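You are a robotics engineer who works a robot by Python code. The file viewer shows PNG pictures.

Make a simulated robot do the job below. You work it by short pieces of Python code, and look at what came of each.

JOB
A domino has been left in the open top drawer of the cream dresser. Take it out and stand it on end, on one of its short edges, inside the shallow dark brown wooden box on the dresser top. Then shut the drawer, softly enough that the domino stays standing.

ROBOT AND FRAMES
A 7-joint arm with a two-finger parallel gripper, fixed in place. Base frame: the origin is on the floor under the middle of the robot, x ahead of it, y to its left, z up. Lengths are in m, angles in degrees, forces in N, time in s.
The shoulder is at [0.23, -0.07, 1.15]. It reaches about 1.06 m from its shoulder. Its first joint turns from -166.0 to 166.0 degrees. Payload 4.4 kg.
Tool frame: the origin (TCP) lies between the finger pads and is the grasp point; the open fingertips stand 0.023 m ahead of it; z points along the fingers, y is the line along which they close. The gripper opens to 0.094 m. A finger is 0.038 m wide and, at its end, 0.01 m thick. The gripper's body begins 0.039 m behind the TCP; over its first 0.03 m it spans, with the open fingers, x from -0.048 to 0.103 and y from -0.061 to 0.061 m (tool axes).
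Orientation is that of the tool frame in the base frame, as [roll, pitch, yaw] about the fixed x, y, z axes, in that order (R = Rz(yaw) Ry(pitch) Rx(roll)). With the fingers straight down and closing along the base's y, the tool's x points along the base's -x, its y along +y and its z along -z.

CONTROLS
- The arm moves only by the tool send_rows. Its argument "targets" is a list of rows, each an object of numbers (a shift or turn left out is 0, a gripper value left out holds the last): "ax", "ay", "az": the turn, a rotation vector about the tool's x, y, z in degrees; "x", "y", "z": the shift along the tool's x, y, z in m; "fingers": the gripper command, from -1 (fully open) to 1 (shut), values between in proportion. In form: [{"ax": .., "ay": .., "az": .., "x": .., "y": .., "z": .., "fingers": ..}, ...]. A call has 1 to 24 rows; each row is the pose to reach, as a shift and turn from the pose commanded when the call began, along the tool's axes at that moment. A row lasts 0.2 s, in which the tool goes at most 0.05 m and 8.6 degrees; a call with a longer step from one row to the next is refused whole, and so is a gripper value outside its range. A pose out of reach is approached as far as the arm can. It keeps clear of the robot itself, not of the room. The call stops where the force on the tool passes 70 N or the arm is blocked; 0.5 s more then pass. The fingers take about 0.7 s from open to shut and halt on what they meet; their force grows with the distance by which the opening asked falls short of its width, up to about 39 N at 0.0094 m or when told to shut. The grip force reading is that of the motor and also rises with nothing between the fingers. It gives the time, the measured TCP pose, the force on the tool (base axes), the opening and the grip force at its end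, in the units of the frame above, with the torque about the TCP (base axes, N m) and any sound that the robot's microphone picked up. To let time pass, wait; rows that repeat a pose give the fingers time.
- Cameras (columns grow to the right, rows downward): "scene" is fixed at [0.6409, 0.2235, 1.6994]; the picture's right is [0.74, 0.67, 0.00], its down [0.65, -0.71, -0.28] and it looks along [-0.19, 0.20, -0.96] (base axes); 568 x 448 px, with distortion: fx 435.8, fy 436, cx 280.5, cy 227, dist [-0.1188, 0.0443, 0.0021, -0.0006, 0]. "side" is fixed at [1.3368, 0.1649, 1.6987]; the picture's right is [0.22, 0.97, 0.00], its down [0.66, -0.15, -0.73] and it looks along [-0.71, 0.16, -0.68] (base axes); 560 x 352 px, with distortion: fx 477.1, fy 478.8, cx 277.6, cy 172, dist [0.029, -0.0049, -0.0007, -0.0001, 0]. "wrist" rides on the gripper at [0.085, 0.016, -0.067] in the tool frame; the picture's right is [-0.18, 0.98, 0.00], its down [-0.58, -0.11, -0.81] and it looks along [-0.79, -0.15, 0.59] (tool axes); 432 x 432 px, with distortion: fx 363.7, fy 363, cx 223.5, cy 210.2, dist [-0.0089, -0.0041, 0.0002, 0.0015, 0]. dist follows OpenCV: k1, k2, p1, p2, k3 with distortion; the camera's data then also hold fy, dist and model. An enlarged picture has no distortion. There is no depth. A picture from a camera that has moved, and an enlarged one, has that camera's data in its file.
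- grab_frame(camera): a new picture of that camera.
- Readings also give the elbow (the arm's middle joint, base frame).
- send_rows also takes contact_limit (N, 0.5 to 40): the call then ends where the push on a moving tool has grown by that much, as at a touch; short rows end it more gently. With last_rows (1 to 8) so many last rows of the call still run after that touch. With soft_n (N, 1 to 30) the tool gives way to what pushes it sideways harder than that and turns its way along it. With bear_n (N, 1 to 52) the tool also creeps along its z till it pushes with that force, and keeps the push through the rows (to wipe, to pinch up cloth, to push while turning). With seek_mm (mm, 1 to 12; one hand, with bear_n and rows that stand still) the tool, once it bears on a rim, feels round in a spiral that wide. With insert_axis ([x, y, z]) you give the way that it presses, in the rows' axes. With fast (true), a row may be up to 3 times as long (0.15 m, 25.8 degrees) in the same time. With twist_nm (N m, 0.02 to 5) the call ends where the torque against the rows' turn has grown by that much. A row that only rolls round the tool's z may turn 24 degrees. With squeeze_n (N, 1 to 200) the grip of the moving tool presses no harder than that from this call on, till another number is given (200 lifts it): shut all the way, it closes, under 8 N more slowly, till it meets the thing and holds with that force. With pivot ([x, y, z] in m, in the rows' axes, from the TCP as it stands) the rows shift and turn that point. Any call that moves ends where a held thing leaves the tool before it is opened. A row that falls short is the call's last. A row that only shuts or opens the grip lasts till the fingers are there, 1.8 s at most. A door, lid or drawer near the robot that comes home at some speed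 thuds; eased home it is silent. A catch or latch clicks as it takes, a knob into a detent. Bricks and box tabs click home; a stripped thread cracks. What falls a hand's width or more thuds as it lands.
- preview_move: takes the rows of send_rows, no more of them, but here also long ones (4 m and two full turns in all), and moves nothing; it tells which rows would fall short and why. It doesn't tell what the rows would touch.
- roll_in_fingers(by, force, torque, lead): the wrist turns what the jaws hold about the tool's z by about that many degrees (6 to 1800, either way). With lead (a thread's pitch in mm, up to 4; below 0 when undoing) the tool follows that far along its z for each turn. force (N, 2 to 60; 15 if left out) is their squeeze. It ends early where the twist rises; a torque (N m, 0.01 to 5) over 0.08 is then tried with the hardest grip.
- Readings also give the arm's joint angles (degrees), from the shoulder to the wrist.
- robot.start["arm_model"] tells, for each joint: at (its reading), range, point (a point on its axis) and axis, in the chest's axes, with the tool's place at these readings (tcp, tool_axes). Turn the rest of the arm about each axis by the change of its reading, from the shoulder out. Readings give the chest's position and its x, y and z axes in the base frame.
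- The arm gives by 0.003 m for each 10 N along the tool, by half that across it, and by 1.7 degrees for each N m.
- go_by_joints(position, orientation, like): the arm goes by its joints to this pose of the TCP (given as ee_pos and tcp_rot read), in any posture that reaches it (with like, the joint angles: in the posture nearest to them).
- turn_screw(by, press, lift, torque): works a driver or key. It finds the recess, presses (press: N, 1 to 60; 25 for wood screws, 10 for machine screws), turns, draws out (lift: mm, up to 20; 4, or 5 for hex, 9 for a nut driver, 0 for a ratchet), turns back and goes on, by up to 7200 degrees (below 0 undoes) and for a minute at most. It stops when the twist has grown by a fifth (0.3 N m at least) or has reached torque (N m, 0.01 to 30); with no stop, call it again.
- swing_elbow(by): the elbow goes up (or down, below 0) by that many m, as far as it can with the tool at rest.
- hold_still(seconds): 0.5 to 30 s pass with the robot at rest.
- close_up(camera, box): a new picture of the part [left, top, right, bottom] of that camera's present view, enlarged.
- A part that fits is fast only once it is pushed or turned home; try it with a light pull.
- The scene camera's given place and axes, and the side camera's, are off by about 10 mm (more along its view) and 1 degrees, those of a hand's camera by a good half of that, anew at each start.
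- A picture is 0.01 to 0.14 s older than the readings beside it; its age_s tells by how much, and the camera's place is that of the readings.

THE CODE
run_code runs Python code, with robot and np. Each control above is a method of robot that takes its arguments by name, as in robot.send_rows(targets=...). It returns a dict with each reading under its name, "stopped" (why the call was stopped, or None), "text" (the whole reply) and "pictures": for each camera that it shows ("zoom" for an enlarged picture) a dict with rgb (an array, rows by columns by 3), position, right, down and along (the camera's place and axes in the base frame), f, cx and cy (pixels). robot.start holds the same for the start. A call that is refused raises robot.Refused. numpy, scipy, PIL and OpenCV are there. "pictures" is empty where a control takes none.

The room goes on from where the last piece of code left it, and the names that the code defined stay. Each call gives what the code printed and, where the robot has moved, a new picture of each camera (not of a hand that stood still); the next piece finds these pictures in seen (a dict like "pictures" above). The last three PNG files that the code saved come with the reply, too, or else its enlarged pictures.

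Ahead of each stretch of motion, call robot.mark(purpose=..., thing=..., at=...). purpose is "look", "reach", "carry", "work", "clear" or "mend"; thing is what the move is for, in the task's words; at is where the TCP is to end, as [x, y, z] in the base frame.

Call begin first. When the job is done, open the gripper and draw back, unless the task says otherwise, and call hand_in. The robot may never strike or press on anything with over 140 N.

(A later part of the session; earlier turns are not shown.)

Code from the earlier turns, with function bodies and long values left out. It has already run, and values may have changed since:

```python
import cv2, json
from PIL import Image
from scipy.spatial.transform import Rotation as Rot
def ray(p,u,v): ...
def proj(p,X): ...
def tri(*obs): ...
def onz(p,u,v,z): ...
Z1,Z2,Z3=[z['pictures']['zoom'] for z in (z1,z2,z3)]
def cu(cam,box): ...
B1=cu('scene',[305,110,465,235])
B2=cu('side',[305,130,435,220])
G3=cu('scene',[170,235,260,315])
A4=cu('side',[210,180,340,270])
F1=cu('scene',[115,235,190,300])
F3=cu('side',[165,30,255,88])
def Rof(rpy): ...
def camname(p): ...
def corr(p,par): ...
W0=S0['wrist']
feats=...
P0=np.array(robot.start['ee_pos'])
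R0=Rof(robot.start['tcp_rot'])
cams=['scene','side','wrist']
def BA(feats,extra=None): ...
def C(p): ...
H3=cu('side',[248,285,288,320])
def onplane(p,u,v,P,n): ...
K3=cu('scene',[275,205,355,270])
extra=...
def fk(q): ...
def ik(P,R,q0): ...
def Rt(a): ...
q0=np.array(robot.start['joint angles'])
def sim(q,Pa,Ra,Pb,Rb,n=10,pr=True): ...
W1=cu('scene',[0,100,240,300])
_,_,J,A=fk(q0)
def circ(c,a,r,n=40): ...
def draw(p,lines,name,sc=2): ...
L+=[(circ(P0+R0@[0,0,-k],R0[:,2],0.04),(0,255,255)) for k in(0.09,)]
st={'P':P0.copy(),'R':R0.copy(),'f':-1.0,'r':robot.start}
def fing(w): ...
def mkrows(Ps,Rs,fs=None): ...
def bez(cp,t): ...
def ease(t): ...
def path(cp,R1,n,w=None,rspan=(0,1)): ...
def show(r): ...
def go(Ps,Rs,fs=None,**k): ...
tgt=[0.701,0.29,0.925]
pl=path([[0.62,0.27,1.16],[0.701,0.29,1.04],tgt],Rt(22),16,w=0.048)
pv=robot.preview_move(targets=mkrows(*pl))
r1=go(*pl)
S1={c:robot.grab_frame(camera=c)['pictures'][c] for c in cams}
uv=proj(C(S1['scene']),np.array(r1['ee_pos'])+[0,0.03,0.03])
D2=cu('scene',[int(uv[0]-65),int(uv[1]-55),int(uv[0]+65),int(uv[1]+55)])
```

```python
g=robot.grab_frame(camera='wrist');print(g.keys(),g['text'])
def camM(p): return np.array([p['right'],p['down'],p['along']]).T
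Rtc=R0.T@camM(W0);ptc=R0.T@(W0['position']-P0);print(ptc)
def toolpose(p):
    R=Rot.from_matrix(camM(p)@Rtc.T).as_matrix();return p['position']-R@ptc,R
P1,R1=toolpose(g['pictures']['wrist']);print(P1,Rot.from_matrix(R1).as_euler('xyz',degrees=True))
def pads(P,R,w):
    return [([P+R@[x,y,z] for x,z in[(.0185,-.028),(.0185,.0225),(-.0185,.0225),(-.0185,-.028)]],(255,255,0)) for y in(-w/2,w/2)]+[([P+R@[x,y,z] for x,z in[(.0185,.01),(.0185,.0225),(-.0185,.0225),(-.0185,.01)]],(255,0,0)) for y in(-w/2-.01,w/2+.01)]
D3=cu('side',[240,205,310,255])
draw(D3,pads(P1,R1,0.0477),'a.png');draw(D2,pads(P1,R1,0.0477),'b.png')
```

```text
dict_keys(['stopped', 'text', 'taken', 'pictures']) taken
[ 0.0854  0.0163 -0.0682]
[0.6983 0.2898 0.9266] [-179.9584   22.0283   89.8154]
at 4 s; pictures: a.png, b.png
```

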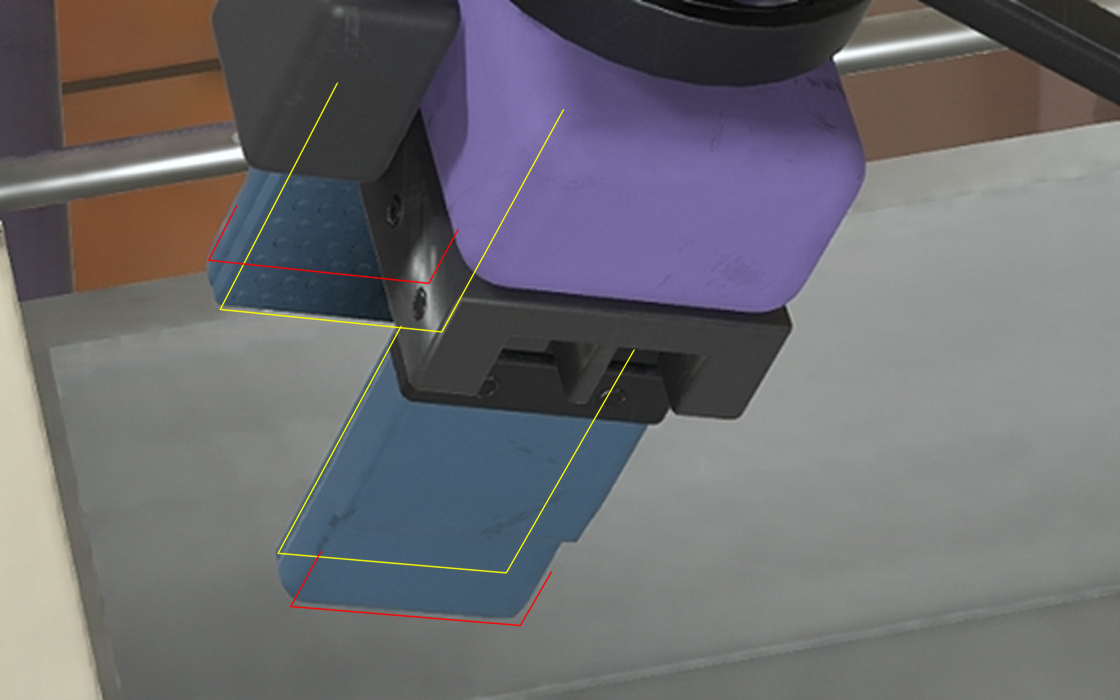

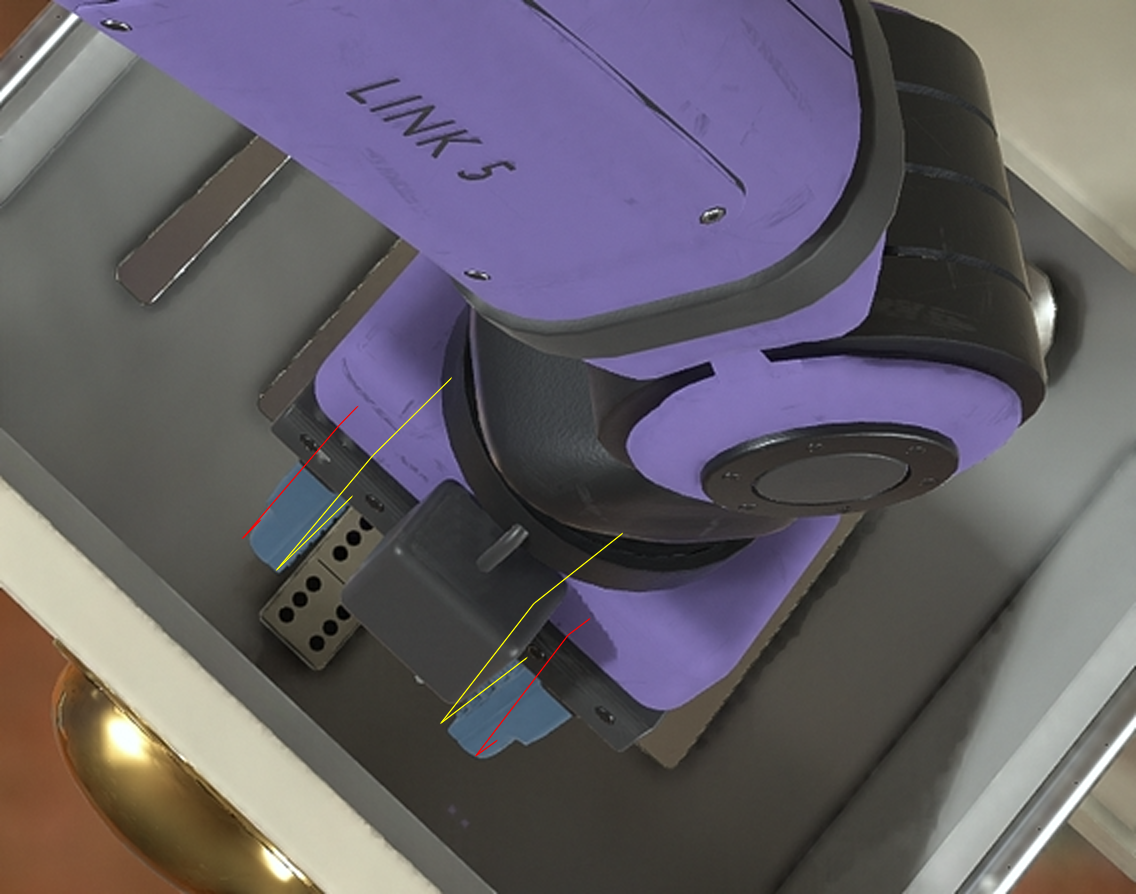

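```python
tgt=[0.702,0.300,0.692]
robot.mark(purpose='reach',thing='domino',at=tgt)
r2=go(*path([[0.701,0.29,0.78],tgt],Rt(30),10))
S2={c:robot.grab_frame(camera=c)['pictures'][c] for c in cams}
P2,R2=toolpose(S2['wrist']);print(P2,Rot.from_matrix(R2).as_euler('xyz',degrees=True))
E1=cu('side',[240,275,320,330]);E2=cu('scene',[295,315,370,375]);E3=cu('wrist',[110,0,330,200])
```

```text
t: 6.7
ee_pos: [0.7019, 0.2998, 0.694]
tcp_rot: [179.9, 30.0, 90.0]
wrist_force: [0.1, 0.8, 0.5]
ft_torque: [-0.03, -0.01, -0.01]
gripper_width: 0.0477
grasp_force: 0.1
joint angles: [-57.2, 78.9, -19.4, 81.4, 0.0, 43.9, 139.5]
elbow: [0.4919, 0.3144, 1.2038]
joints allow a turn about the tool's z of: [70.0, -350.0]
chest position: [0.2312, -0.0001, 1.1485]
chest axes: [[1.0, 0.0, -0.0014], [0.0, 1.0, -0.0007], [0.0014, 0.0007, 1.0]]
[0.7008 0.2983 0.6936] [179.9135  30.0484  89.8739]
at 7 s; pictures: scene, wrist, side, 042_zoom.png, 043_zoom.png, 044_zoom.png
```

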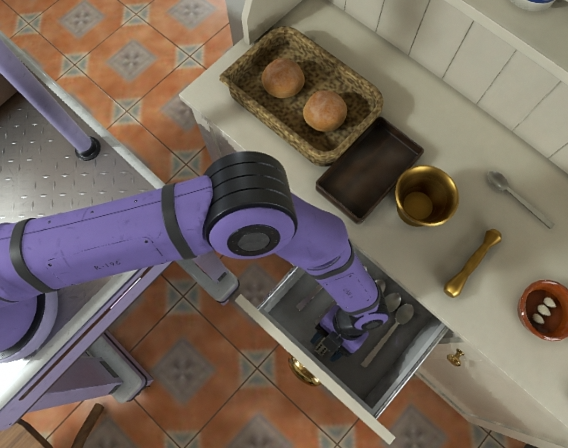

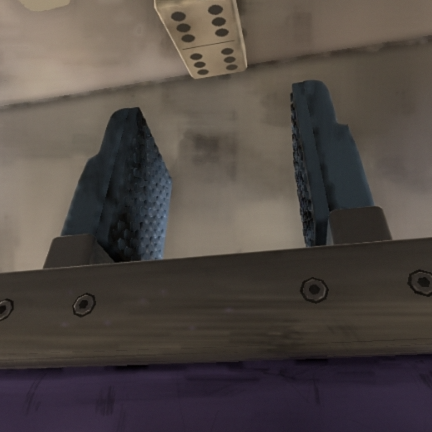

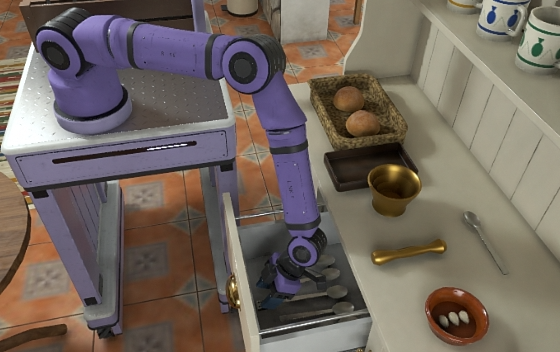

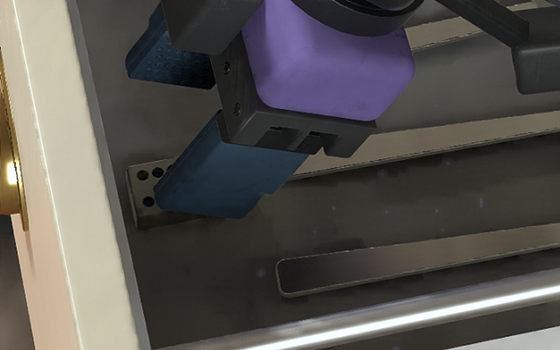

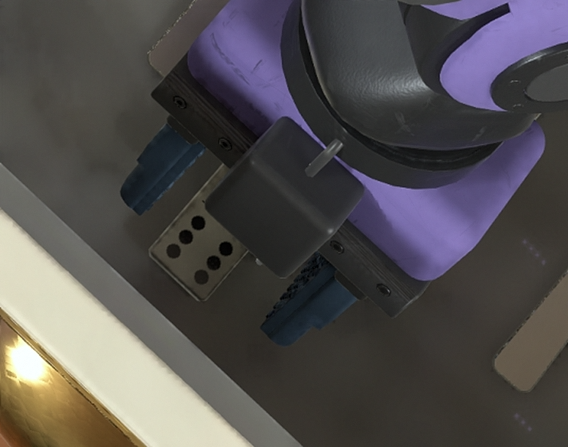

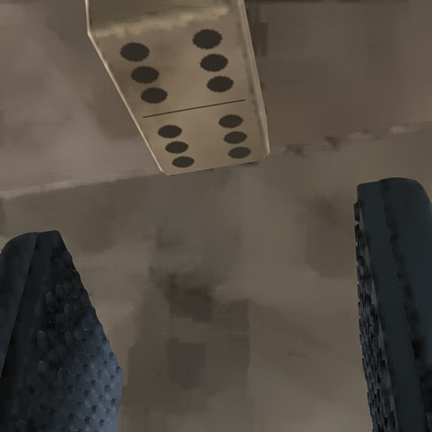

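```python
feats['pip1'].append((E3,183,162));feats['pip2'].append((E3,239,153));feats['pip3'].append((E3,207,39));feats['pip4'].append((E3,134,51))
h=0.0477/2
extra+=[(D3,221/2,308/2,P1+R1@[-.0185,-h,.0225],3),(D3,278/2,553/2,P1+R1@[-.0185,h,.0225],3),(D2,277/2,570/2,P1+R1@[-.0185,-h,.0225],3),(D2,447/2,726/2,P1+R1@[-.0185,h,.0225],3),
 (E3,57,230,P2+R2@[.0185,-h,.0225],5),(E3,124,372,P2+R2@[-.0185,-h,.0225],5),(E3,356,184,P2+R2@[.0185,h,.0225],5),
 (E1,129,79,P2+R2@[-.0185,-h,.0225],3),(E2,140,215,P2+R2@[-.0185,-h,.0225],3),(E2,260,325,P2+R2@[-.0185,h,.0225],3)]
par,bp,pts,s=BA(feats,extra)
print(s.cost,bp,s.fun.round(1))
for c in cams: print(c,par[c][:3],np.degrees(par[c][3:]))
for n in pts: print(n,pts[n])
zd=np.mean([pts['pip%d'%i][2] for i in(1,2,3,4)])
for uv in [(88,36),(247,15),(270,160),(166,176)]: print(onz(C(E3),*uv,zd))
print('floor/wall line',[onplane(C(E3),*uv,[0,pts['in+'][1],0],[0,1,0]) for uv in [(20,195),(150,172),(400,132)]])
print('bottom edge',[onplane(C(H3),*uv,[pts['pip2'][0]+0.0058,0,0],[1,0,0]) for uv in [(180,259),(358,226)]])
print(fk(r2['joint angles'])[0],fk(r1['joint angles'])[0])
```

```text
12.777590660244947 [ 0.0254  0.0389  0.0214 -0.0472] [-0.1  1.1  0.1  0.2 -1.2  0.   0.1 -0.8  0.1 -0.8  0.4 -0.6  0.2  1.1
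 -0.5  1.3 -0.9 -1.2 -0.2  0.2  0.3 -0.2  0.2  0.4  0.2 -0.1 -0.1  0.3
 -0.2 -0.1 -0.1  0.1 -0.2 -0.4 -0.4 -0.1  0.2 -0.2 -0.2  0.2  0.5 -0.2
  0.5  0.1  0.1  0.1 -0.3 -0.3 -0.1  0.1  0.1  0.   0.2 -0.2 -0.1 -0.5
  0.3  0.1  0.1 -0.3 -0.   0.  -0.1 -0.2  0.1  0.   0.3 -0.1  0.3 -0.1
 -0.5 -0.1  0.   0.  -0.   0.   0.1 -0.   0.  -0.  -0.   0.  -0.  -0.
 -0.5  0.1  0.7  0.   0.1 -0.5  0.2  0.1 -0.7  0.3 -0.3  0.2  0.3  0.
  0.   0.1 -0.8 -0.3 -0.1  0.5  0.6  0.5 -0.2  0.2  0.3 -0.  -0.   0.
  0.  -0.  -0.1  0.1  0.2 -0.1  0.4 -0.4 -0.6  0.2  0.1 -0.1 -0.2  0.1
  0.5 -0.6 -0.7  0.4  0.2 -0.1 -0.2 -0.1  0.3  0.1 -0.1  0.2 -0.3 -0.2
  0.1 -0.6 -0.4 -0.1 -0.4  0.4 -0.1 -0.5  0.1 -0.8  1.   0.7  0.2  0.3
  0.4 -0.2  0.1  0.9 -0.7  0.1 -0.   0.1  0.5  0.8 -0.7  0.3]
scene [-0.0004  0.0077  0.0011] [ 0.1613 -0.8746  0.027 ]
side [ 0.0004 -0.0057  0.0011] [-0.5312  0.2989 -0.414 ]
wrist [ 0.0009  0.0045 -0.0036] [ 0.5417 -0.3851 -0.5206]
pip1 [0.6929 0.2724 0.6401]
pip2 [0.7047 0.2725 0.6401]
pip3 [0.7048 0.3082 0.6402]
pip4 [0.6931 0.3085 0.6401]
fr-- [0.5061 0.2222 0.8563]
fr-+ [0.5054 0.2393 0.8546]
fr+- [0.8914 0.2215 0.8556]
fr++ [0.8914 0.2383 0.8561]
in+ [0.8492 0.2508 0.7572]
sp4 [0.743  0.3153 0.6315]
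sp5 [0.7986 0.3149 0.6314]
sp2 [0.6527 0.3129 0.6308]
bx-- [0.4731 0.4902 0.9071]
bx+- [0.5865 0.4897 0.9071]
bx++ [0.5861 0.6932 0.9087]
bx-+ [0.4733 0.6943 0.9064]
[0.6875 0.3138 0.6401]
[0.7116 0.3116 0.6401]
[0.7105 0.2676 0.6401]
[0.6881 0.268  0.6401]
floor/wall line [array([0.6471, 0.2508, 0.6298]), array([0.6806, 0.2508, 0.6294]), array([0.7398, 0.2508, 0.6296])]
bottom edge [array([0.7105, 0.2675, 0.6314]), array([0.7105, 0.3128, 0.6304])]
[0.7012 0.2996 0.695 ] [0.6987 0.2911 0.9275]
at 7 s; pictures: none, as the robot has not moved
```

```python
tgt=st['P']+[-0.002,0.003,-0.033]
robot.mark(purpose='reach',thing='domino',at=list(map(float,tgt)))
r3=go(*path([tgt],Rt(30),8),contact_limit=5)
S3={c:robot.grab_frame(camera=c)['pictures'][c] for c in ['wrist']}
P3,R3=toolpose(S3['wrist']);print(P3,Rot.from_matrix(R3).as_euler('xyz',degrees=True))
E4=cu('side',[240,275,320,330]);E5=cu('wrist',[90,30,330,270])
```

```text
t: 8.7
ee_pos: [0.701, 0.3028, 0.6611]
tcp_rot: [179.9, 30.0, 90.0]
wrist_force: [-0.2, 1.0, -0.5]
ft_torque: [0.02, -0.01, 0.0]
gripper_width: 0.0477
grasp_force: 0.1
joint angles: [-57.1, 82.7, -19.2, 77.9, 0.6, 43.8, 140.1]
elbow: [0.4959, 0.3134, 1.1704]
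joints allow a turn about the tool's z of: [70.0, -350.0]
chest position: [0.2312, 0.0, 1.1485]
chest axes: [[1.0, 0.0, -0.0014], [0.0, 1.0, -0.0008], [0.0014, 0.0008, 1.0]]
[0.6993 0.3    0.6613] [179.7605  30.0432  89.6962]
at 9 s; pictures: scene, wrist, side, 048_zoom.png, 049_zoom.png
```

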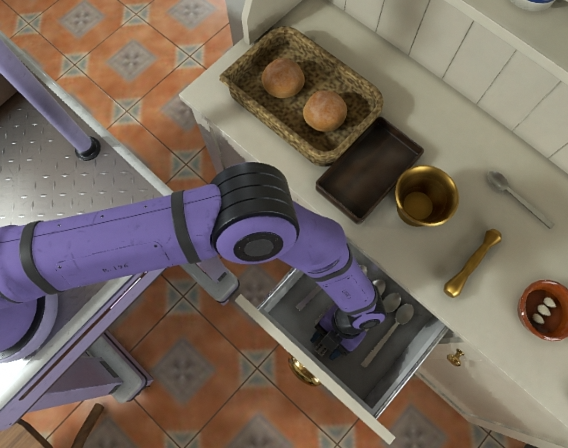

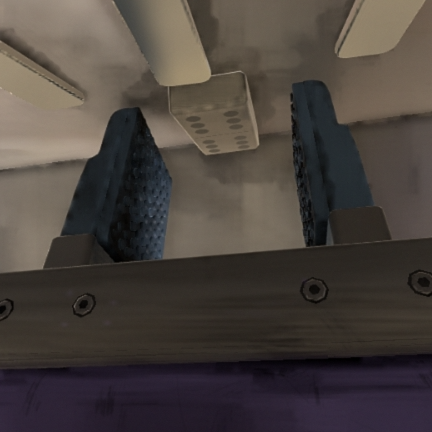

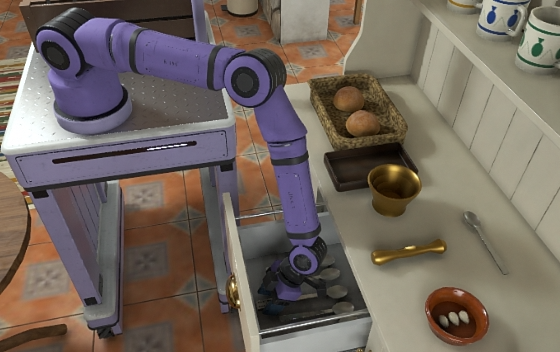

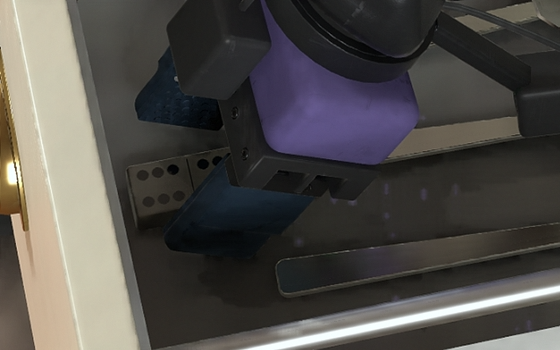

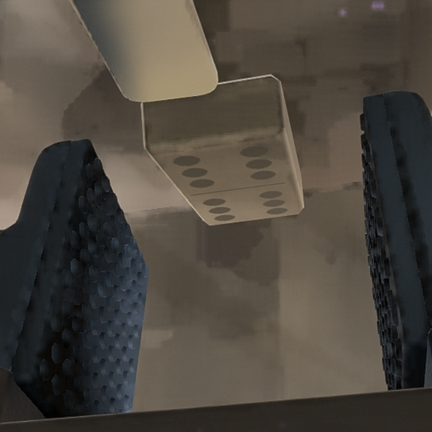

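```python
r4=go([st['P']],[st['R']],[1.0],squeeze_n=20)
E6=cu('wrist',[90,30,330,270])
```

```text
t: 10.3
ee_pos: [0.7005, 0.3026, 0.6612]
tcp_rot: [-180.0, 30.0, 90.0]
wrist_force: [-0.1, 1.0, 0.2]
mean force: [-0.04, 0.06, -0.07]
ft_torque: [0.0, 0.0, -0.02]
gripper_width: 0.0229
grasp_force: 16.5
joint angles: [-57.1, 82.6, -19.2, 78.0, 0.6, 43.8, 140.1]
elbow: [0.4948, 0.3173, 1.1692]
joints allow a turn about the tool's z of: [70.0, -350.0]
chest position: [0.2312, 0.0, 1.1485]
chest axes: [[1.0, 0.0, -0.0013], [0.0, 1.0, -0.0007], [0.0013, 0.0007, 1.0]]
at 10 s; pictures: scene, wrist, side, 052_zoom.png
```

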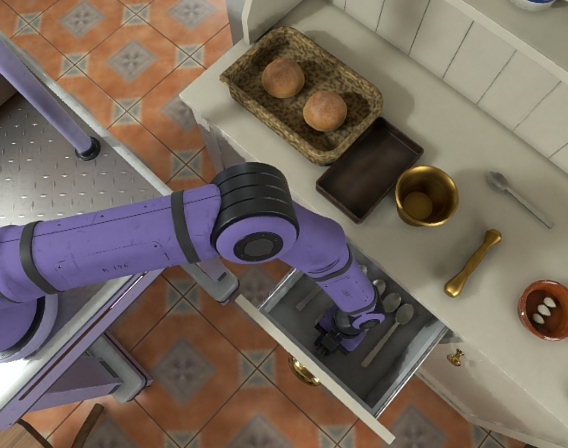

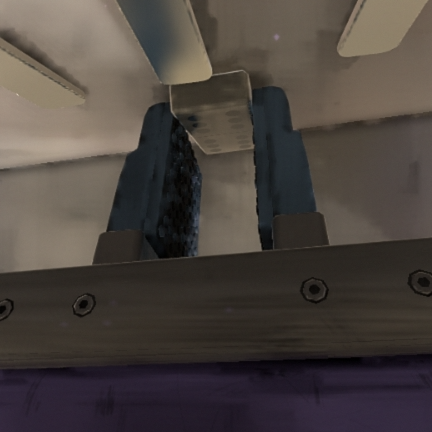

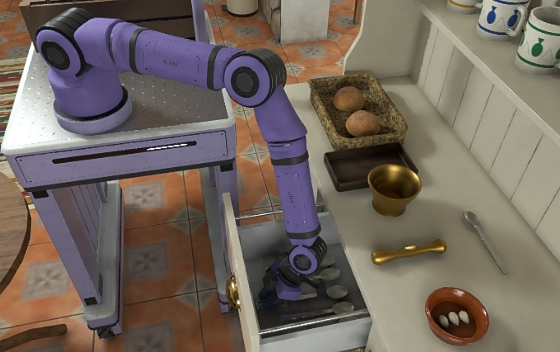

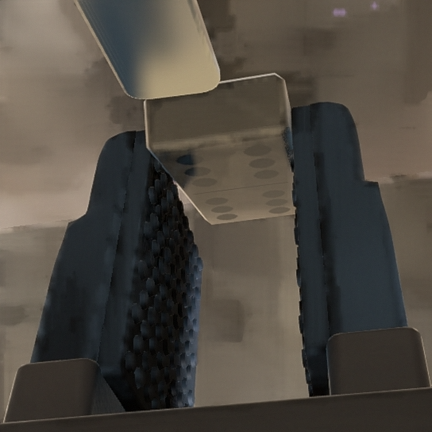

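```python
from scipy.interpolate import CubicSpline
Pg=st['P'].copy()
tk=[0,4,9,13,19,24]
wp=np.array([list(Pg)+[30],[0.70,0.300,0.76,27],[0.695,0.305,0.955,15],[0.625,0.38,1.035,-14],[0.54,0.545,1.02,-52],[0.531,0.592,0.965,-60]])
sp=CubicSpline(tk,wp,bc_type=((1,[0,-0.0005,0.008,0]),(1,[0,0,-0.004,0])))
W=sp(np.arange(1,25));print(W);d=np.diff(np.vstack([wp[0],W]),axis=0);print(np.linalg.norm(d[:,:3],axis=1).max(),abs(d[:,3]).max())
pl=([w[:3] for w in W],[Rt(w[3]) for w in W],None)
print(robot.preview_move(targets=mkrows(*pl))['text'])
q=np.array(r4['joint angles'])
for P,R in zip(*pl[:2]):
    q=ik(P,R,q);print(q.round(0),fk(q)[2][3].round(2))
```

```text
[[  0.6997   0.3026   0.6722  29.7327]
 [  0.6992   0.3022   0.6946  29.0372]
 [  0.6991   0.3014   0.7245  28.0731]
 [  0.7      0.3      0.76    27.    ]
 [  0.7021   0.2978   0.7994  25.8929]
 [  0.7042   0.2959   0.8406  24.4878]
 [  0.7048   0.2956   0.8817  22.4363]
 [  0.7022   0.2982   0.9205  19.3899]
 [  0.695    0.305    0.955   15.    ]
 [  0.6821   0.317    0.9836   9.0581]
 [  0.6649   0.3339   1.0062   1.9162]
 [  0.6452   0.3551   1.0232  -5.9338]
 [  0.625    0.38     1.035  -14.    ]
 [  0.6058   0.4078   1.042  -21.8488]
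 [  0.5882   0.4372   1.0446 -29.2802]
 [  0.5725   0.467    1.0433 -36.1527]
 [  0.5591   0.4958   1.0385 -42.3245]
 [  0.5481   0.5223   1.0306 -47.6542]
 [  0.54     0.545    1.02   -52.    ]
 [  0.5348   0.563    1.0074 -55.2683]
 [  0.5321   0.5762   0.9941 -57.5569]
 [  0.531    0.5853   0.9816 -59.0112]
 [  0.5309   0.5904   0.9714 -59.7771]
 [  0.531    0.592    0.965  -60.    ]]
0.04134417172575771 8.066199565883554
every row is in reach
[-57.  81. -19.  79.   1.  44. 140.] [0.5  0.31 1.18]
[-57.  79. -19.  82.   0.  43. 139.] [0.49 0.31 1.2 ]
[-57.  75. -19.  85.   0.  43. 138.] [0.49 0.31 1.23]
[-57.  71. -19.  88.   0.  43. 137.] [0.49 0.3  1.27]
[-57.  66. -19.  91.  -0.  43. 136.] [0.48 0.29 1.3 ]
[-57.  61. -20.  94.  -0.  44. 134.] [0.48 0.28 1.34]
[-56.  57. -19.  96.  -0.  44. 133.] [0.47 0.26 1.37]
[-55.  52. -19.  98.   0.  45. 132.] [0.46 0.24 1.41]
[-55.  47. -17. 101.   2.  44. 130.] [0.45 0.22 1.44]
[-53.  42. -14. 103.   4.  41. 128.] [0.45 0.2  1.47]
[-51.  38. -11. 106.   8.  38. 126.] [0.44 0.18 1.49]
[-49.  35.  -5. 109.  14.  33. 123.] [0.43 0.15 1.51]
[-45.  33.   1. 111.  20.  27. 119.] [0.44 0.14 1.52]
[-40.  33.  10. 113.  27.  21. 113.] [0.45 0.12 1.52]
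[-33.  34.  21. 113.  33.  14. 107.] [0.47 0.11 1.51]
[-26.  39.  33. 114.  38.   5. 101.] [0.51 0.09 1.49]
[-20.  45.  45. 113.  38.  -3.  97.] [0.55 0.08 1.46]
[-17.  53.  53. 113.  35. -10.  95.] [0.59 0.07 1.41]
[-16.  59.  58. 111.  31. -16.  95.] [0.62 0.07 1.37]
[-15.  65.  61. 110.  27. -19.  94.] [0.64 0.08 1.33]
[-16.  69.  63. 108.  23. -21.  94.] [0.65 0.09 1.3 ]
[-16.  73.  63. 107.  20. -23.  93.] [0.65 0.09 1.27]
[-16.  75.  64. 106.  19. -23.  93.] [0.66 0.09 1.25]
[-16.  76.  64. 106.  18. -23.  93.] [0.66 0.09 1.25]
at 10 s; pictures: scene, wrist, side
```

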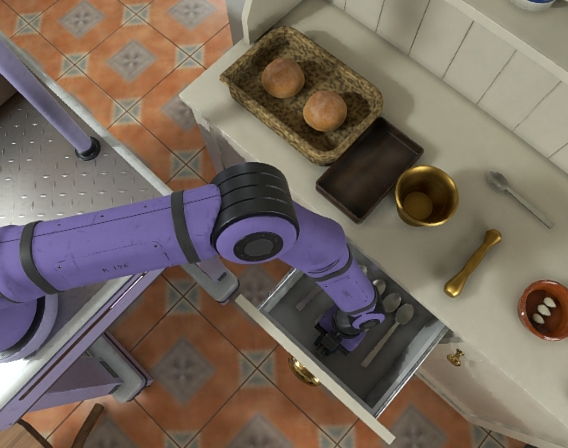

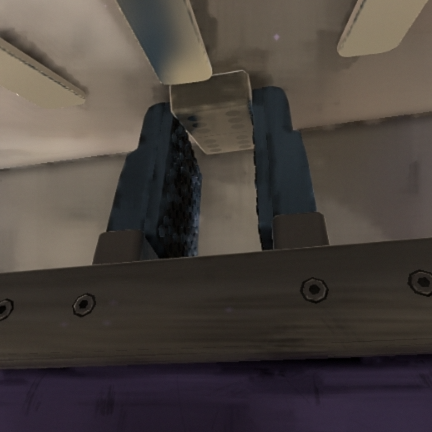

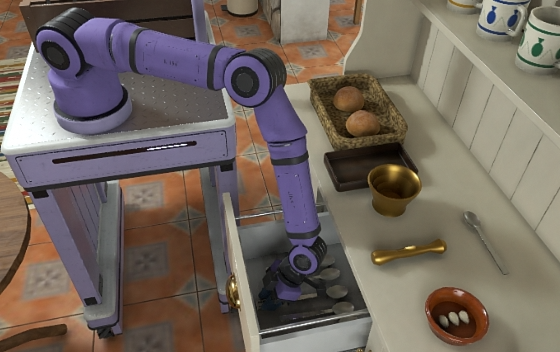

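```python
pl[0][0]=pl[0][0]+[0,-0.0007,0];pl[0][1]=pl[0][1]+[0,-0.0007,0]
robot.mark(purpose='carry',thing='domino',at=[0.531,0.592,0.965])
r5=go(*pl)
S5={c:robot.grab_frame(camera=c)['pictures'][c] for c in cams}
P5,R5=toolpose(S5['wrist']);print(P5,Rot.from_matrix(R5).as_euler('xyz',degrees=True))
I1=cu('side',[310,105,420,195]);I2=cu('scene',[305,110,435,235]);I3=cu('wrist',[90,30,330,270])
```

```text
t: 15.4
ee_pos: [0.5292, 0.5915, 0.9663]
tcp_rot: [180.0, -59.8, 90.0]
wrist_force: [0.0, 0.8, -0.2]
ft_torque: [0.01, 0.04, 0.0]
gripper_width: 0.0229
grasp_force: 17.4
joint angles: [-16.9, 74.0, 62.5, 106.3, 16.1, -23.2, 96.8]
elbow: [0.6541, 0.0969, 1.2598]
joints allow a turn about the tool's z of: [140.0, -360.0]
chest position: [0.2313, -0.0003, 1.1485]
chest axes: [[1.0, 0.0, -0.0014], [0.0, 1.0, -0.0006], [0.0014, 0.0006, 1.0]]
[0.5282 0.5906 0.9669] [-179.8538  -59.7042   89.7596]
at 15 s; pictures: scene, wrist, side, 060_zoom.png, 061_zoom.png, 062_zoom.png
```

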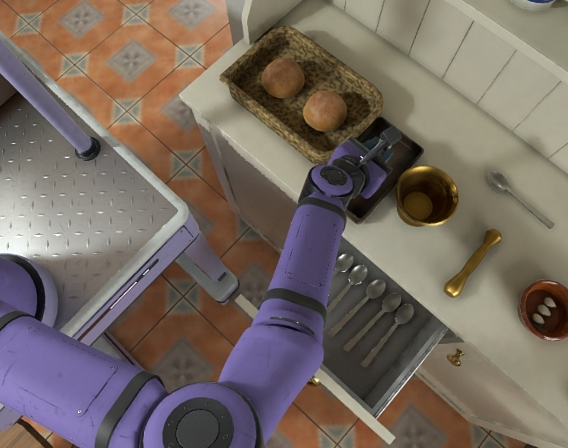

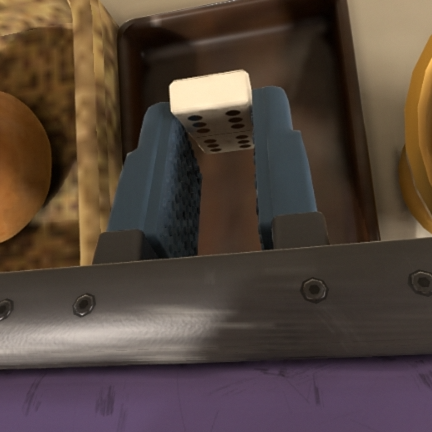

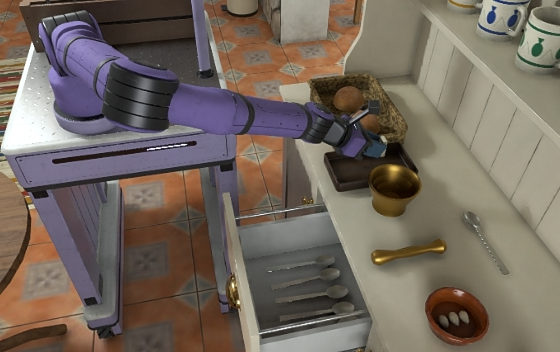

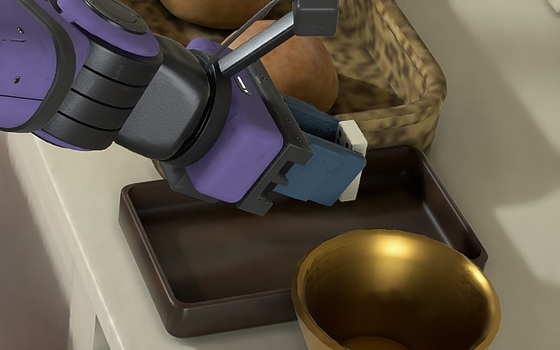

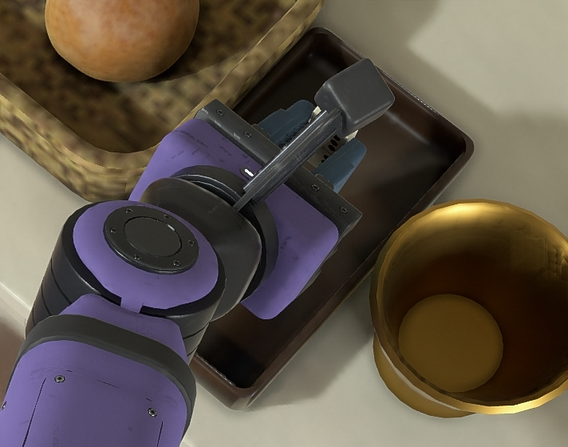

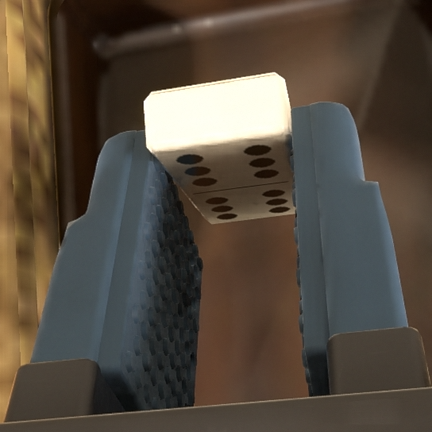

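```python
print(tri((C(I3),100,45),(C(B2),383,77),(C(B1),256,62)), tri((C(B1),183,407),(C(B2),157,240)))
zs=[0.955,0.945,0.935,0.928,0.925]+list(np.arange(0.9238,0.9065,-0.001))
Ps=[np.array([0.531,0.592+0.008*min(1,(0.965-z)/0.035),z]) for z in zs];print(len(Ps))
robot.mark(purpose='carry',thing='domino',at=[0.531,0.60,0.916])
r6=go(Ps,[Rt(-60.1)]*len(Ps),contact_limit=2.5)
I4=cu('side',[335,125,415,190]);I5=cu('wrist',[90,30,330,270])
```

```text
(array([0.4789, 0.6866, 0.8887]), array([0.002 , 0.0006, 0.0015])) (array([0.5851, 0.4924, 0.8799]), array([0.0011, 0.0011]))
23
t: 19.5
ee_pos: [0.5304, 0.6002, 0.9197]
tcp_rot: [180.0, -59.8, 90.0]
wrist_force: [0.4, 0.8, 0.3]
ft_torque: [0.0, 0.01, 0.01]
gripper_width: 0.0229
grasp_force: 17.3
joint angles: [-17.8, 80.0, 61.8, 103.5, 12.5, -24.1, 95.5]
elbow: [0.661, 0.1061, 1.2123]
joints allow a turn about the tool's z of: [140.0, -360.0]
chest position: [0.2312, -0.0003, 1.1485]
chest axes: [[1.0, 0.0, -0.0014], [0.0, 1.0, -0.0005], [0.0014, 0.0005, 1.0]]
stopped in row 14: the force on the tool changed by as much as was asked; the commanded pose now lies on the row's line, as far along as the tool got
at 19 s; pictures: scene, wrist, side, 065_zoom.png, 066_zoom.png
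```

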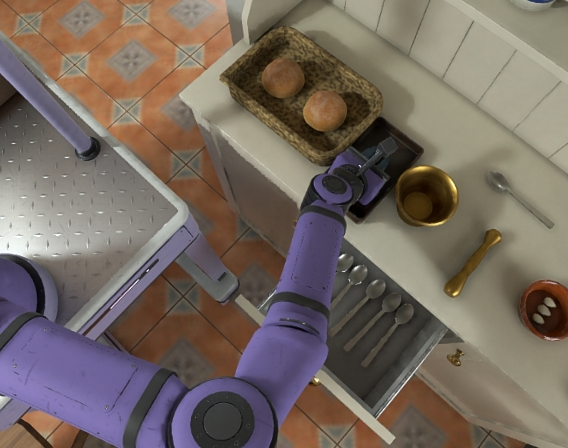

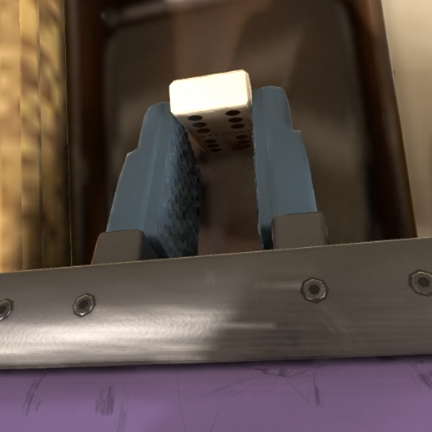

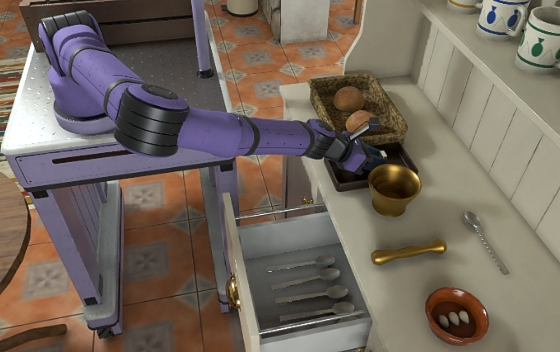

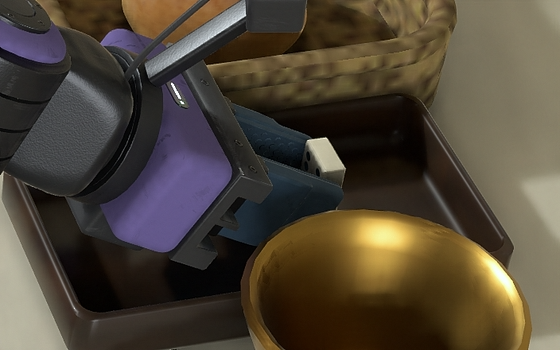

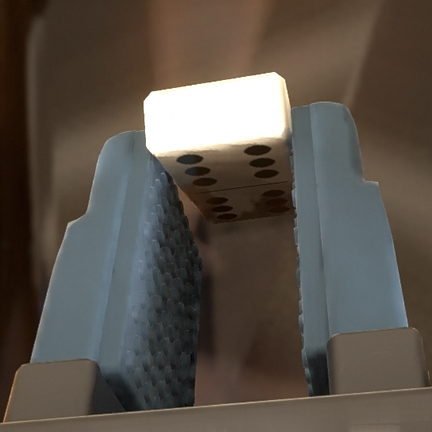

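```python
robot.mark(purpose='clear',thing='domino',at=[float(v) for v in st['P']])
ws=[0.020,0.0235,0.027,0.032,0.040,0.050]
r7=go([st['P']]*6,[st['R']]*6,[fing(w) for w in ws])
I6=cu('side',[335,125,415,190]);I7=cu('wrist',[90,30,330,270])
```

```text
t: 21.4
ee_pos: [0.5307, 0.6, 0.9192]
tcp_rot: [-179.8, -59.9, 89.7]
wrist_force: [0.2, -0.5, 0.7]
mean force: [0.07, -0.16, 0.55]
ft_torque: [-0.01, 0.01, -0.01]
gripper_width: 0.0497
grasp_force: 0.1
joint angles: [-17.8, 80.1, 61.9, 103.3, 12.5, -24.0, 95.5]
elbow: [0.66, 0.1057, 1.2108]
joints allow a turn about the tool's z of: [140.0, -360.0]
chest position: [0.2312, -0.0003, 1.1485]
chest axes: [[1.0, 0.0, -0.0014], [0.0, 1.0, -0.0005], [0.0014, 0.0005, 1.0]]
at 21 s; pictures: scene, wrist, side, 069_zoom.png, 070_zoom.png
```

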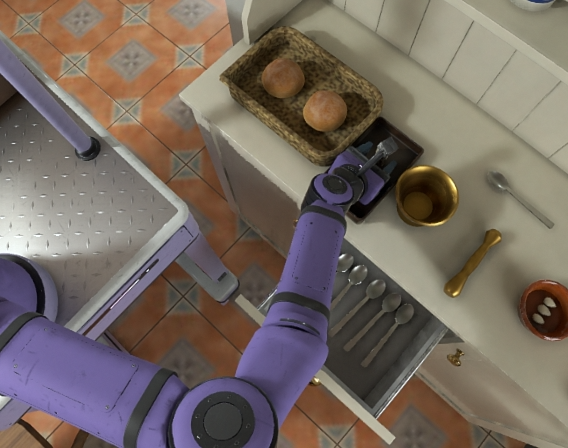

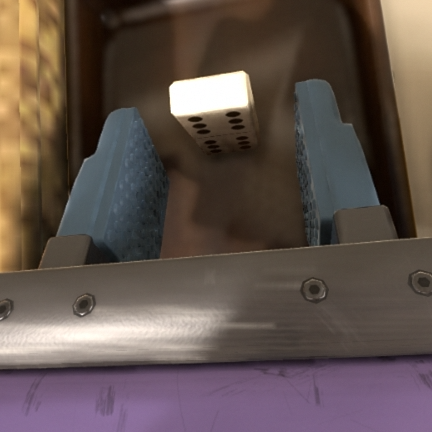

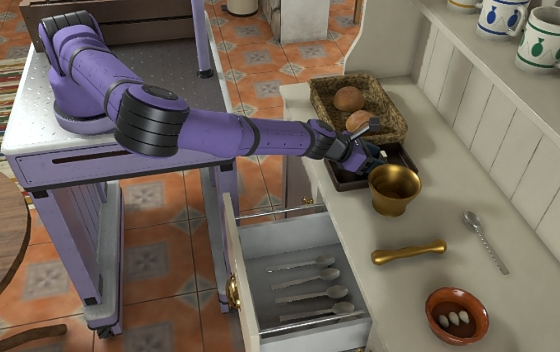

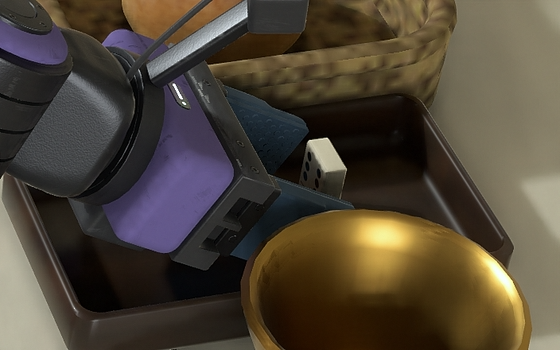

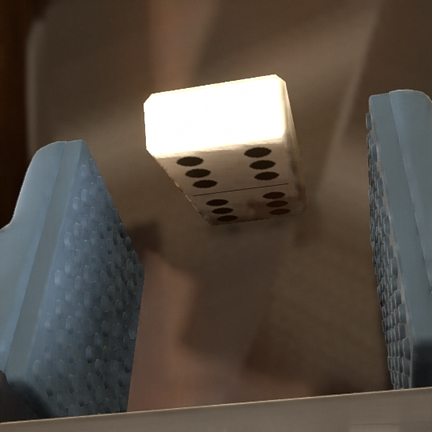

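```python
st['P']=np.array([0.531,0.600,0.918]);st['R']=Rt(-60.05)
tk=[0,3,8,12,15,19]
wp=np.array([list(st['P']),[0.532,0.562,0.965],[0.60,0.375,0.99],[0.675,0.215,0.945],[0.698,0.165,0.868],[0.70,0.18,0.81]])
sp=CubicSpline(tk,wp,bc_type=((1,[0,-0.003,0.007]),(1,[0,0.005,-0.002])))
W=sp(np.arange(1,20));print(W);print(np.linalg.norm(np.diff(W,axis=0),axis=1).max())
pl=(list(W),[Rt(-60.05-2*i/18) for i in range(19)],None)
print(robot.preview_move(targets=mkrows(*pl))['text'])
q=np.array(r7['joint angles'])
for P,R in zip(*pl[:2]):
    q=ik(P,R,q);print(q.round(0),fk(q)[2][3].round(2))
q=sim(q,W[-1],Rt(-62),[0.70,0.445,0.81],Rt(-62))
print('knob door',tri((C(K3),218,92),(C(A4),426,83)))
print('handle top',[onplane(C(Z2),*uv,[0,0.222,0],[0,1,0]) for uv in [(122,37),(140,130),(157,230)]])
print([onplane(C(Z1),*uv,[0,0.222,0],[0,1,0]) for uv in [(82,261),(170,335)]])
```

```text
[[0.5303 0.594  0.9297]
 [0.5299 0.5816 0.9473]
 [0.532  0.562  0.965 ]
 [0.5386 0.5347 0.9784]
 [0.5494 0.5008 0.9871]
 [0.5637 0.4619 0.9915]
 [0.5808 0.4195 0.9923]
 [0.6    0.375  0.99  ]
 [0.6205 0.3301 0.9849]
 [0.6408 0.287  0.9764]
 [0.6595 0.2479 0.9634]
 [0.675  0.215  0.945 ]
 [0.6863 0.1902 0.9211]
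 [0.6937 0.1736 0.8942]
 [0.698  0.165  0.868 ]
 [0.7    0.1638 0.8454]
 [0.7005 0.1677 0.8276]
 [0.7003 0.174  0.8155]
 [0.7    0.18   0.81  ]]
0.04955624487696245
every row is in reach
[-17.  79.  62. 104.  13. -24.  96.] [0.66 0.1  1.22]
[-15.  77.  63. 107.  13. -24.  96.] [0.66 0.09 1.23]
[-13.  75.  64. 110.  14. -24.  96.] [0.67 0.07 1.25]
[ -9.  74.  65. 114.  14. -24.  96.] [0.67 0.04 1.27]
[ -5.  73.  65. 117.  13. -23.  96.] [0.68 0.   1.27]
[  1.  72.  66. 121.  11. -22.  96.] [ 0.68 -0.04  1.28]
[  7.  72.  66. 124.   9. -20.  95.] [ 0.68 -0.09  1.28]
[ 13.  72.  67. 126.   6. -16.  94.] [ 0.68 -0.14  1.28]
[ 20.  73.  66. 127.   4. -12.  93.] [ 0.67 -0.19  1.27]
[ 26.  74.  66. 128.   2.  -8.  91.] [ 0.66 -0.23  1.26]
[ 31.  75.  65. 127.  -1.  -3.  89.] [ 0.64 -0.27  1.25]
[ 35.  78.  63. 126.  -3.   0.  87.] [ 0.63 -0.3   1.23]
[ 37.  80.  62. 124.  -5.   3.  85.] [ 0.62 -0.32  1.21]
[ 39.  83.  60. 122.  -7.   5.  83.] [ 0.62 -0.33  1.19]
[ 40.  86.  59. 120.  -8.   6.  82.] [ 0.61 -0.34  1.16]
[ 39.  88.  57. 118.  -9.   7.  80.] [ 0.61 -0.34  1.14]
[ 39.  90.  57. 117. -10.   7.  79.] [ 0.62 -0.34  1.12]
[ 38.  92.  56. 116. -10.   6.  79.] [ 0.62 -0.33  1.11]
[ 37.  93.  56. 115. -11.   6.  79.] [ 0.62 -0.33  1.1 ]
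[ 31.  93.  57. 113.  -9.   2.  80.] elb [ 0.646 -0.28   1.1  ] wr [0.7   0.077 0.893]
[ 25.  94.  58. 111.  -8.  -1.  82.] elb [ 0.667 -0.231  1.097] wr [0.7   0.13  0.893]
[ 18.  94.  59. 107.  -6.  -3.  83.] elb [ 0.682 -0.181  1.094] wr [0.7   0.183 0.893]
[ 12.  95.  60. 103.  -5.  -5.  85.] elb [ 0.691 -0.129  1.092] wr [0.7   0.236 0.893]
[ 5. 95. 61. 98. -3. -5. 86.] elb [ 0.695 -0.077  1.09 ] wr [0.7   0.289 0.893]

knob door (array([0.4754, 0.4685, 0.7375]), array([0.0003, 0.0003]))
handle top [array([0.6339, 0.222 , 0.7017]), array([0.6894, 0.222 , 0.7035]), array([0.7334, 0.222 , 0.6861])]
[array([0.6482, 0.222 , 0.0403]), array([0.6824, 0.222 , 0.9109])]
at 21 s; pictures: scene, wrist, side
```

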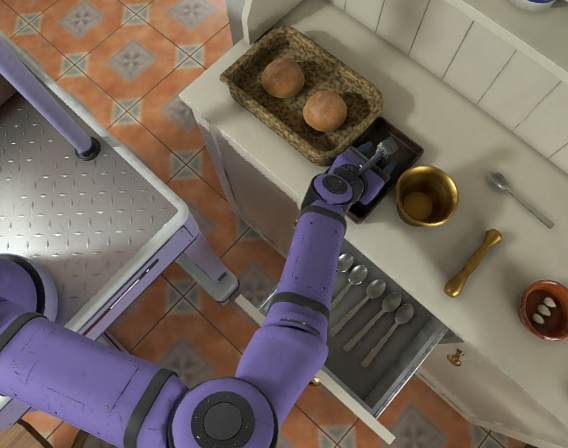

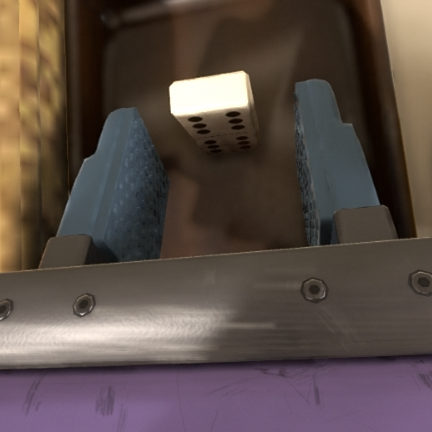

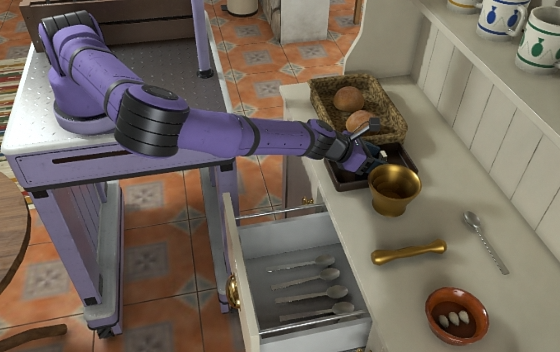

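```python
robot.mark(purpose='reach',thing='top drawer',at=[0.70,0.18,0.81])
r8=go(*pl)
S8={c:robot.grab_frame(camera=c)['pictures'][c] for c in cams}
J1=cu('side',[335,125,415,190]);J2=cu('side',[170,215,290,320]);J3=cu('scene',[255,330,355,420])
```

```text
t: 26.1
ee_pos: [0.6993, 0.1785, 0.813]
tcp_rot: [179.7, -61.9, 90.5]
wrist_force: [-0.2, -0.1, 1.1]
ft_torque: [-0.01, -0.01, 0.01]
gripper_width: 0.0497
grasp_force: 0.1
joint angles: [37.1, 91.6, 55.8, 115.9, -4.6, 5.4, 73.3]
elbow: [0.6231, -0.3212, 1.1148]
joints allow a turn about the tool's z of: [170.0, -310.0]
chest position: [0.2327, -0.0006, 1.1499]
chest axes: [[1.0, 0.0001, -0.0015], [-0.0001, 1.0, 0.0005], [0.0015, -0.0005, 1.0]]
at 26 s; pictures: scene, wrist, side, 078_zoom.png, 079_zoom.png, 080_zoom.png
```

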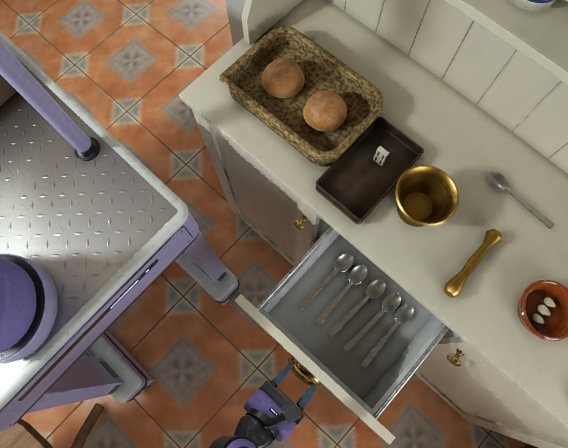

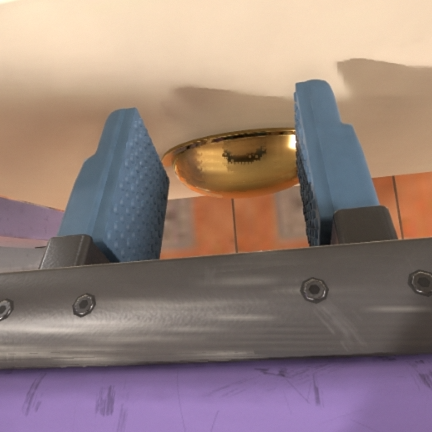

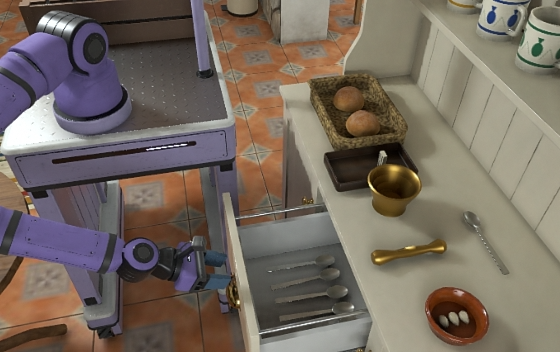

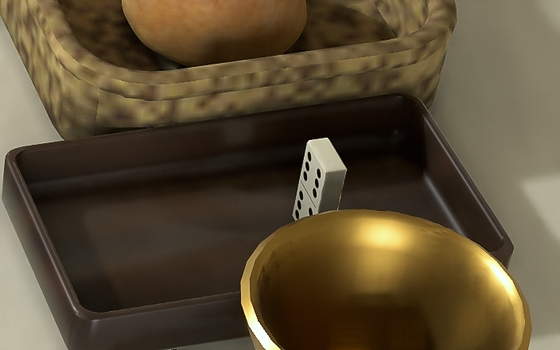

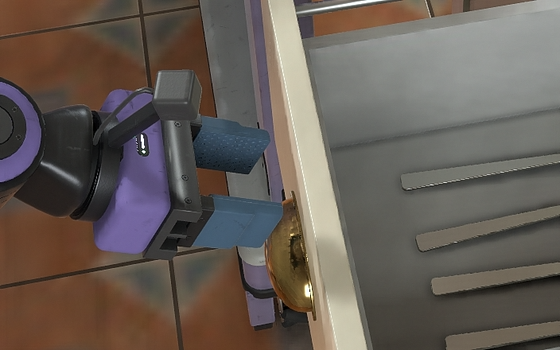

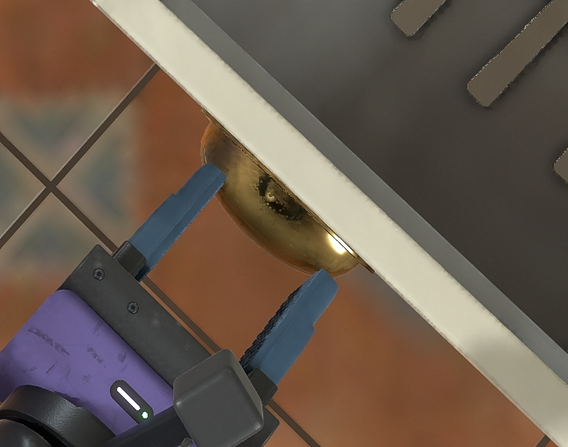

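```python
v=np.array([3,4,4,4,5,7,9,11,12,12.5,12.5,12.5,12.5,12.5,12.5,12.5,12.5,12.5,12,11,9,7,5,3])/1000
ys=0.18+np.cumsum(v);print(ys[-1])
robot.mark(purpose='work',thing='top drawer',at=[0.70,0.44,0.81])
r9=go([np.array([0.70,y,0.81]) for y in ys],[st['R']]*24)
J4=cu('side',[270,190,400,352]);J5=cu('scene',[300,210,470,380])
```

```text
0.3985000000000001
t: 31.4
ee_pos: [0.6986, 0.3991, 0.8133]
tcp_rot: [179.7, -61.8, 90.3]
wrist_force: [-1.1, -2.3, -1.6]
ft_torque: [-0.01, 0.06, -0.05]
gripper_width: 0.0496
grasp_force: 0.2
joint angles: [11.1, 94.4, 60.9, 102.7, 1.9, -5.1, 78.7]
elbow: [0.6906, -0.1222, 1.097]
joints allow a turn about the tool's z of: [180.0, -360.0]
chest position: [0.2328, -0.0002, 1.1498]
chest axes: [[1.0, 0.0, -0.0015], [0.0, 1.0, 0.0001], [0.0015, -0.0001, 1.0]]
at 31 s; pictures: scene, wrist, side, 083_zoom.png, 084_zoom.png
```

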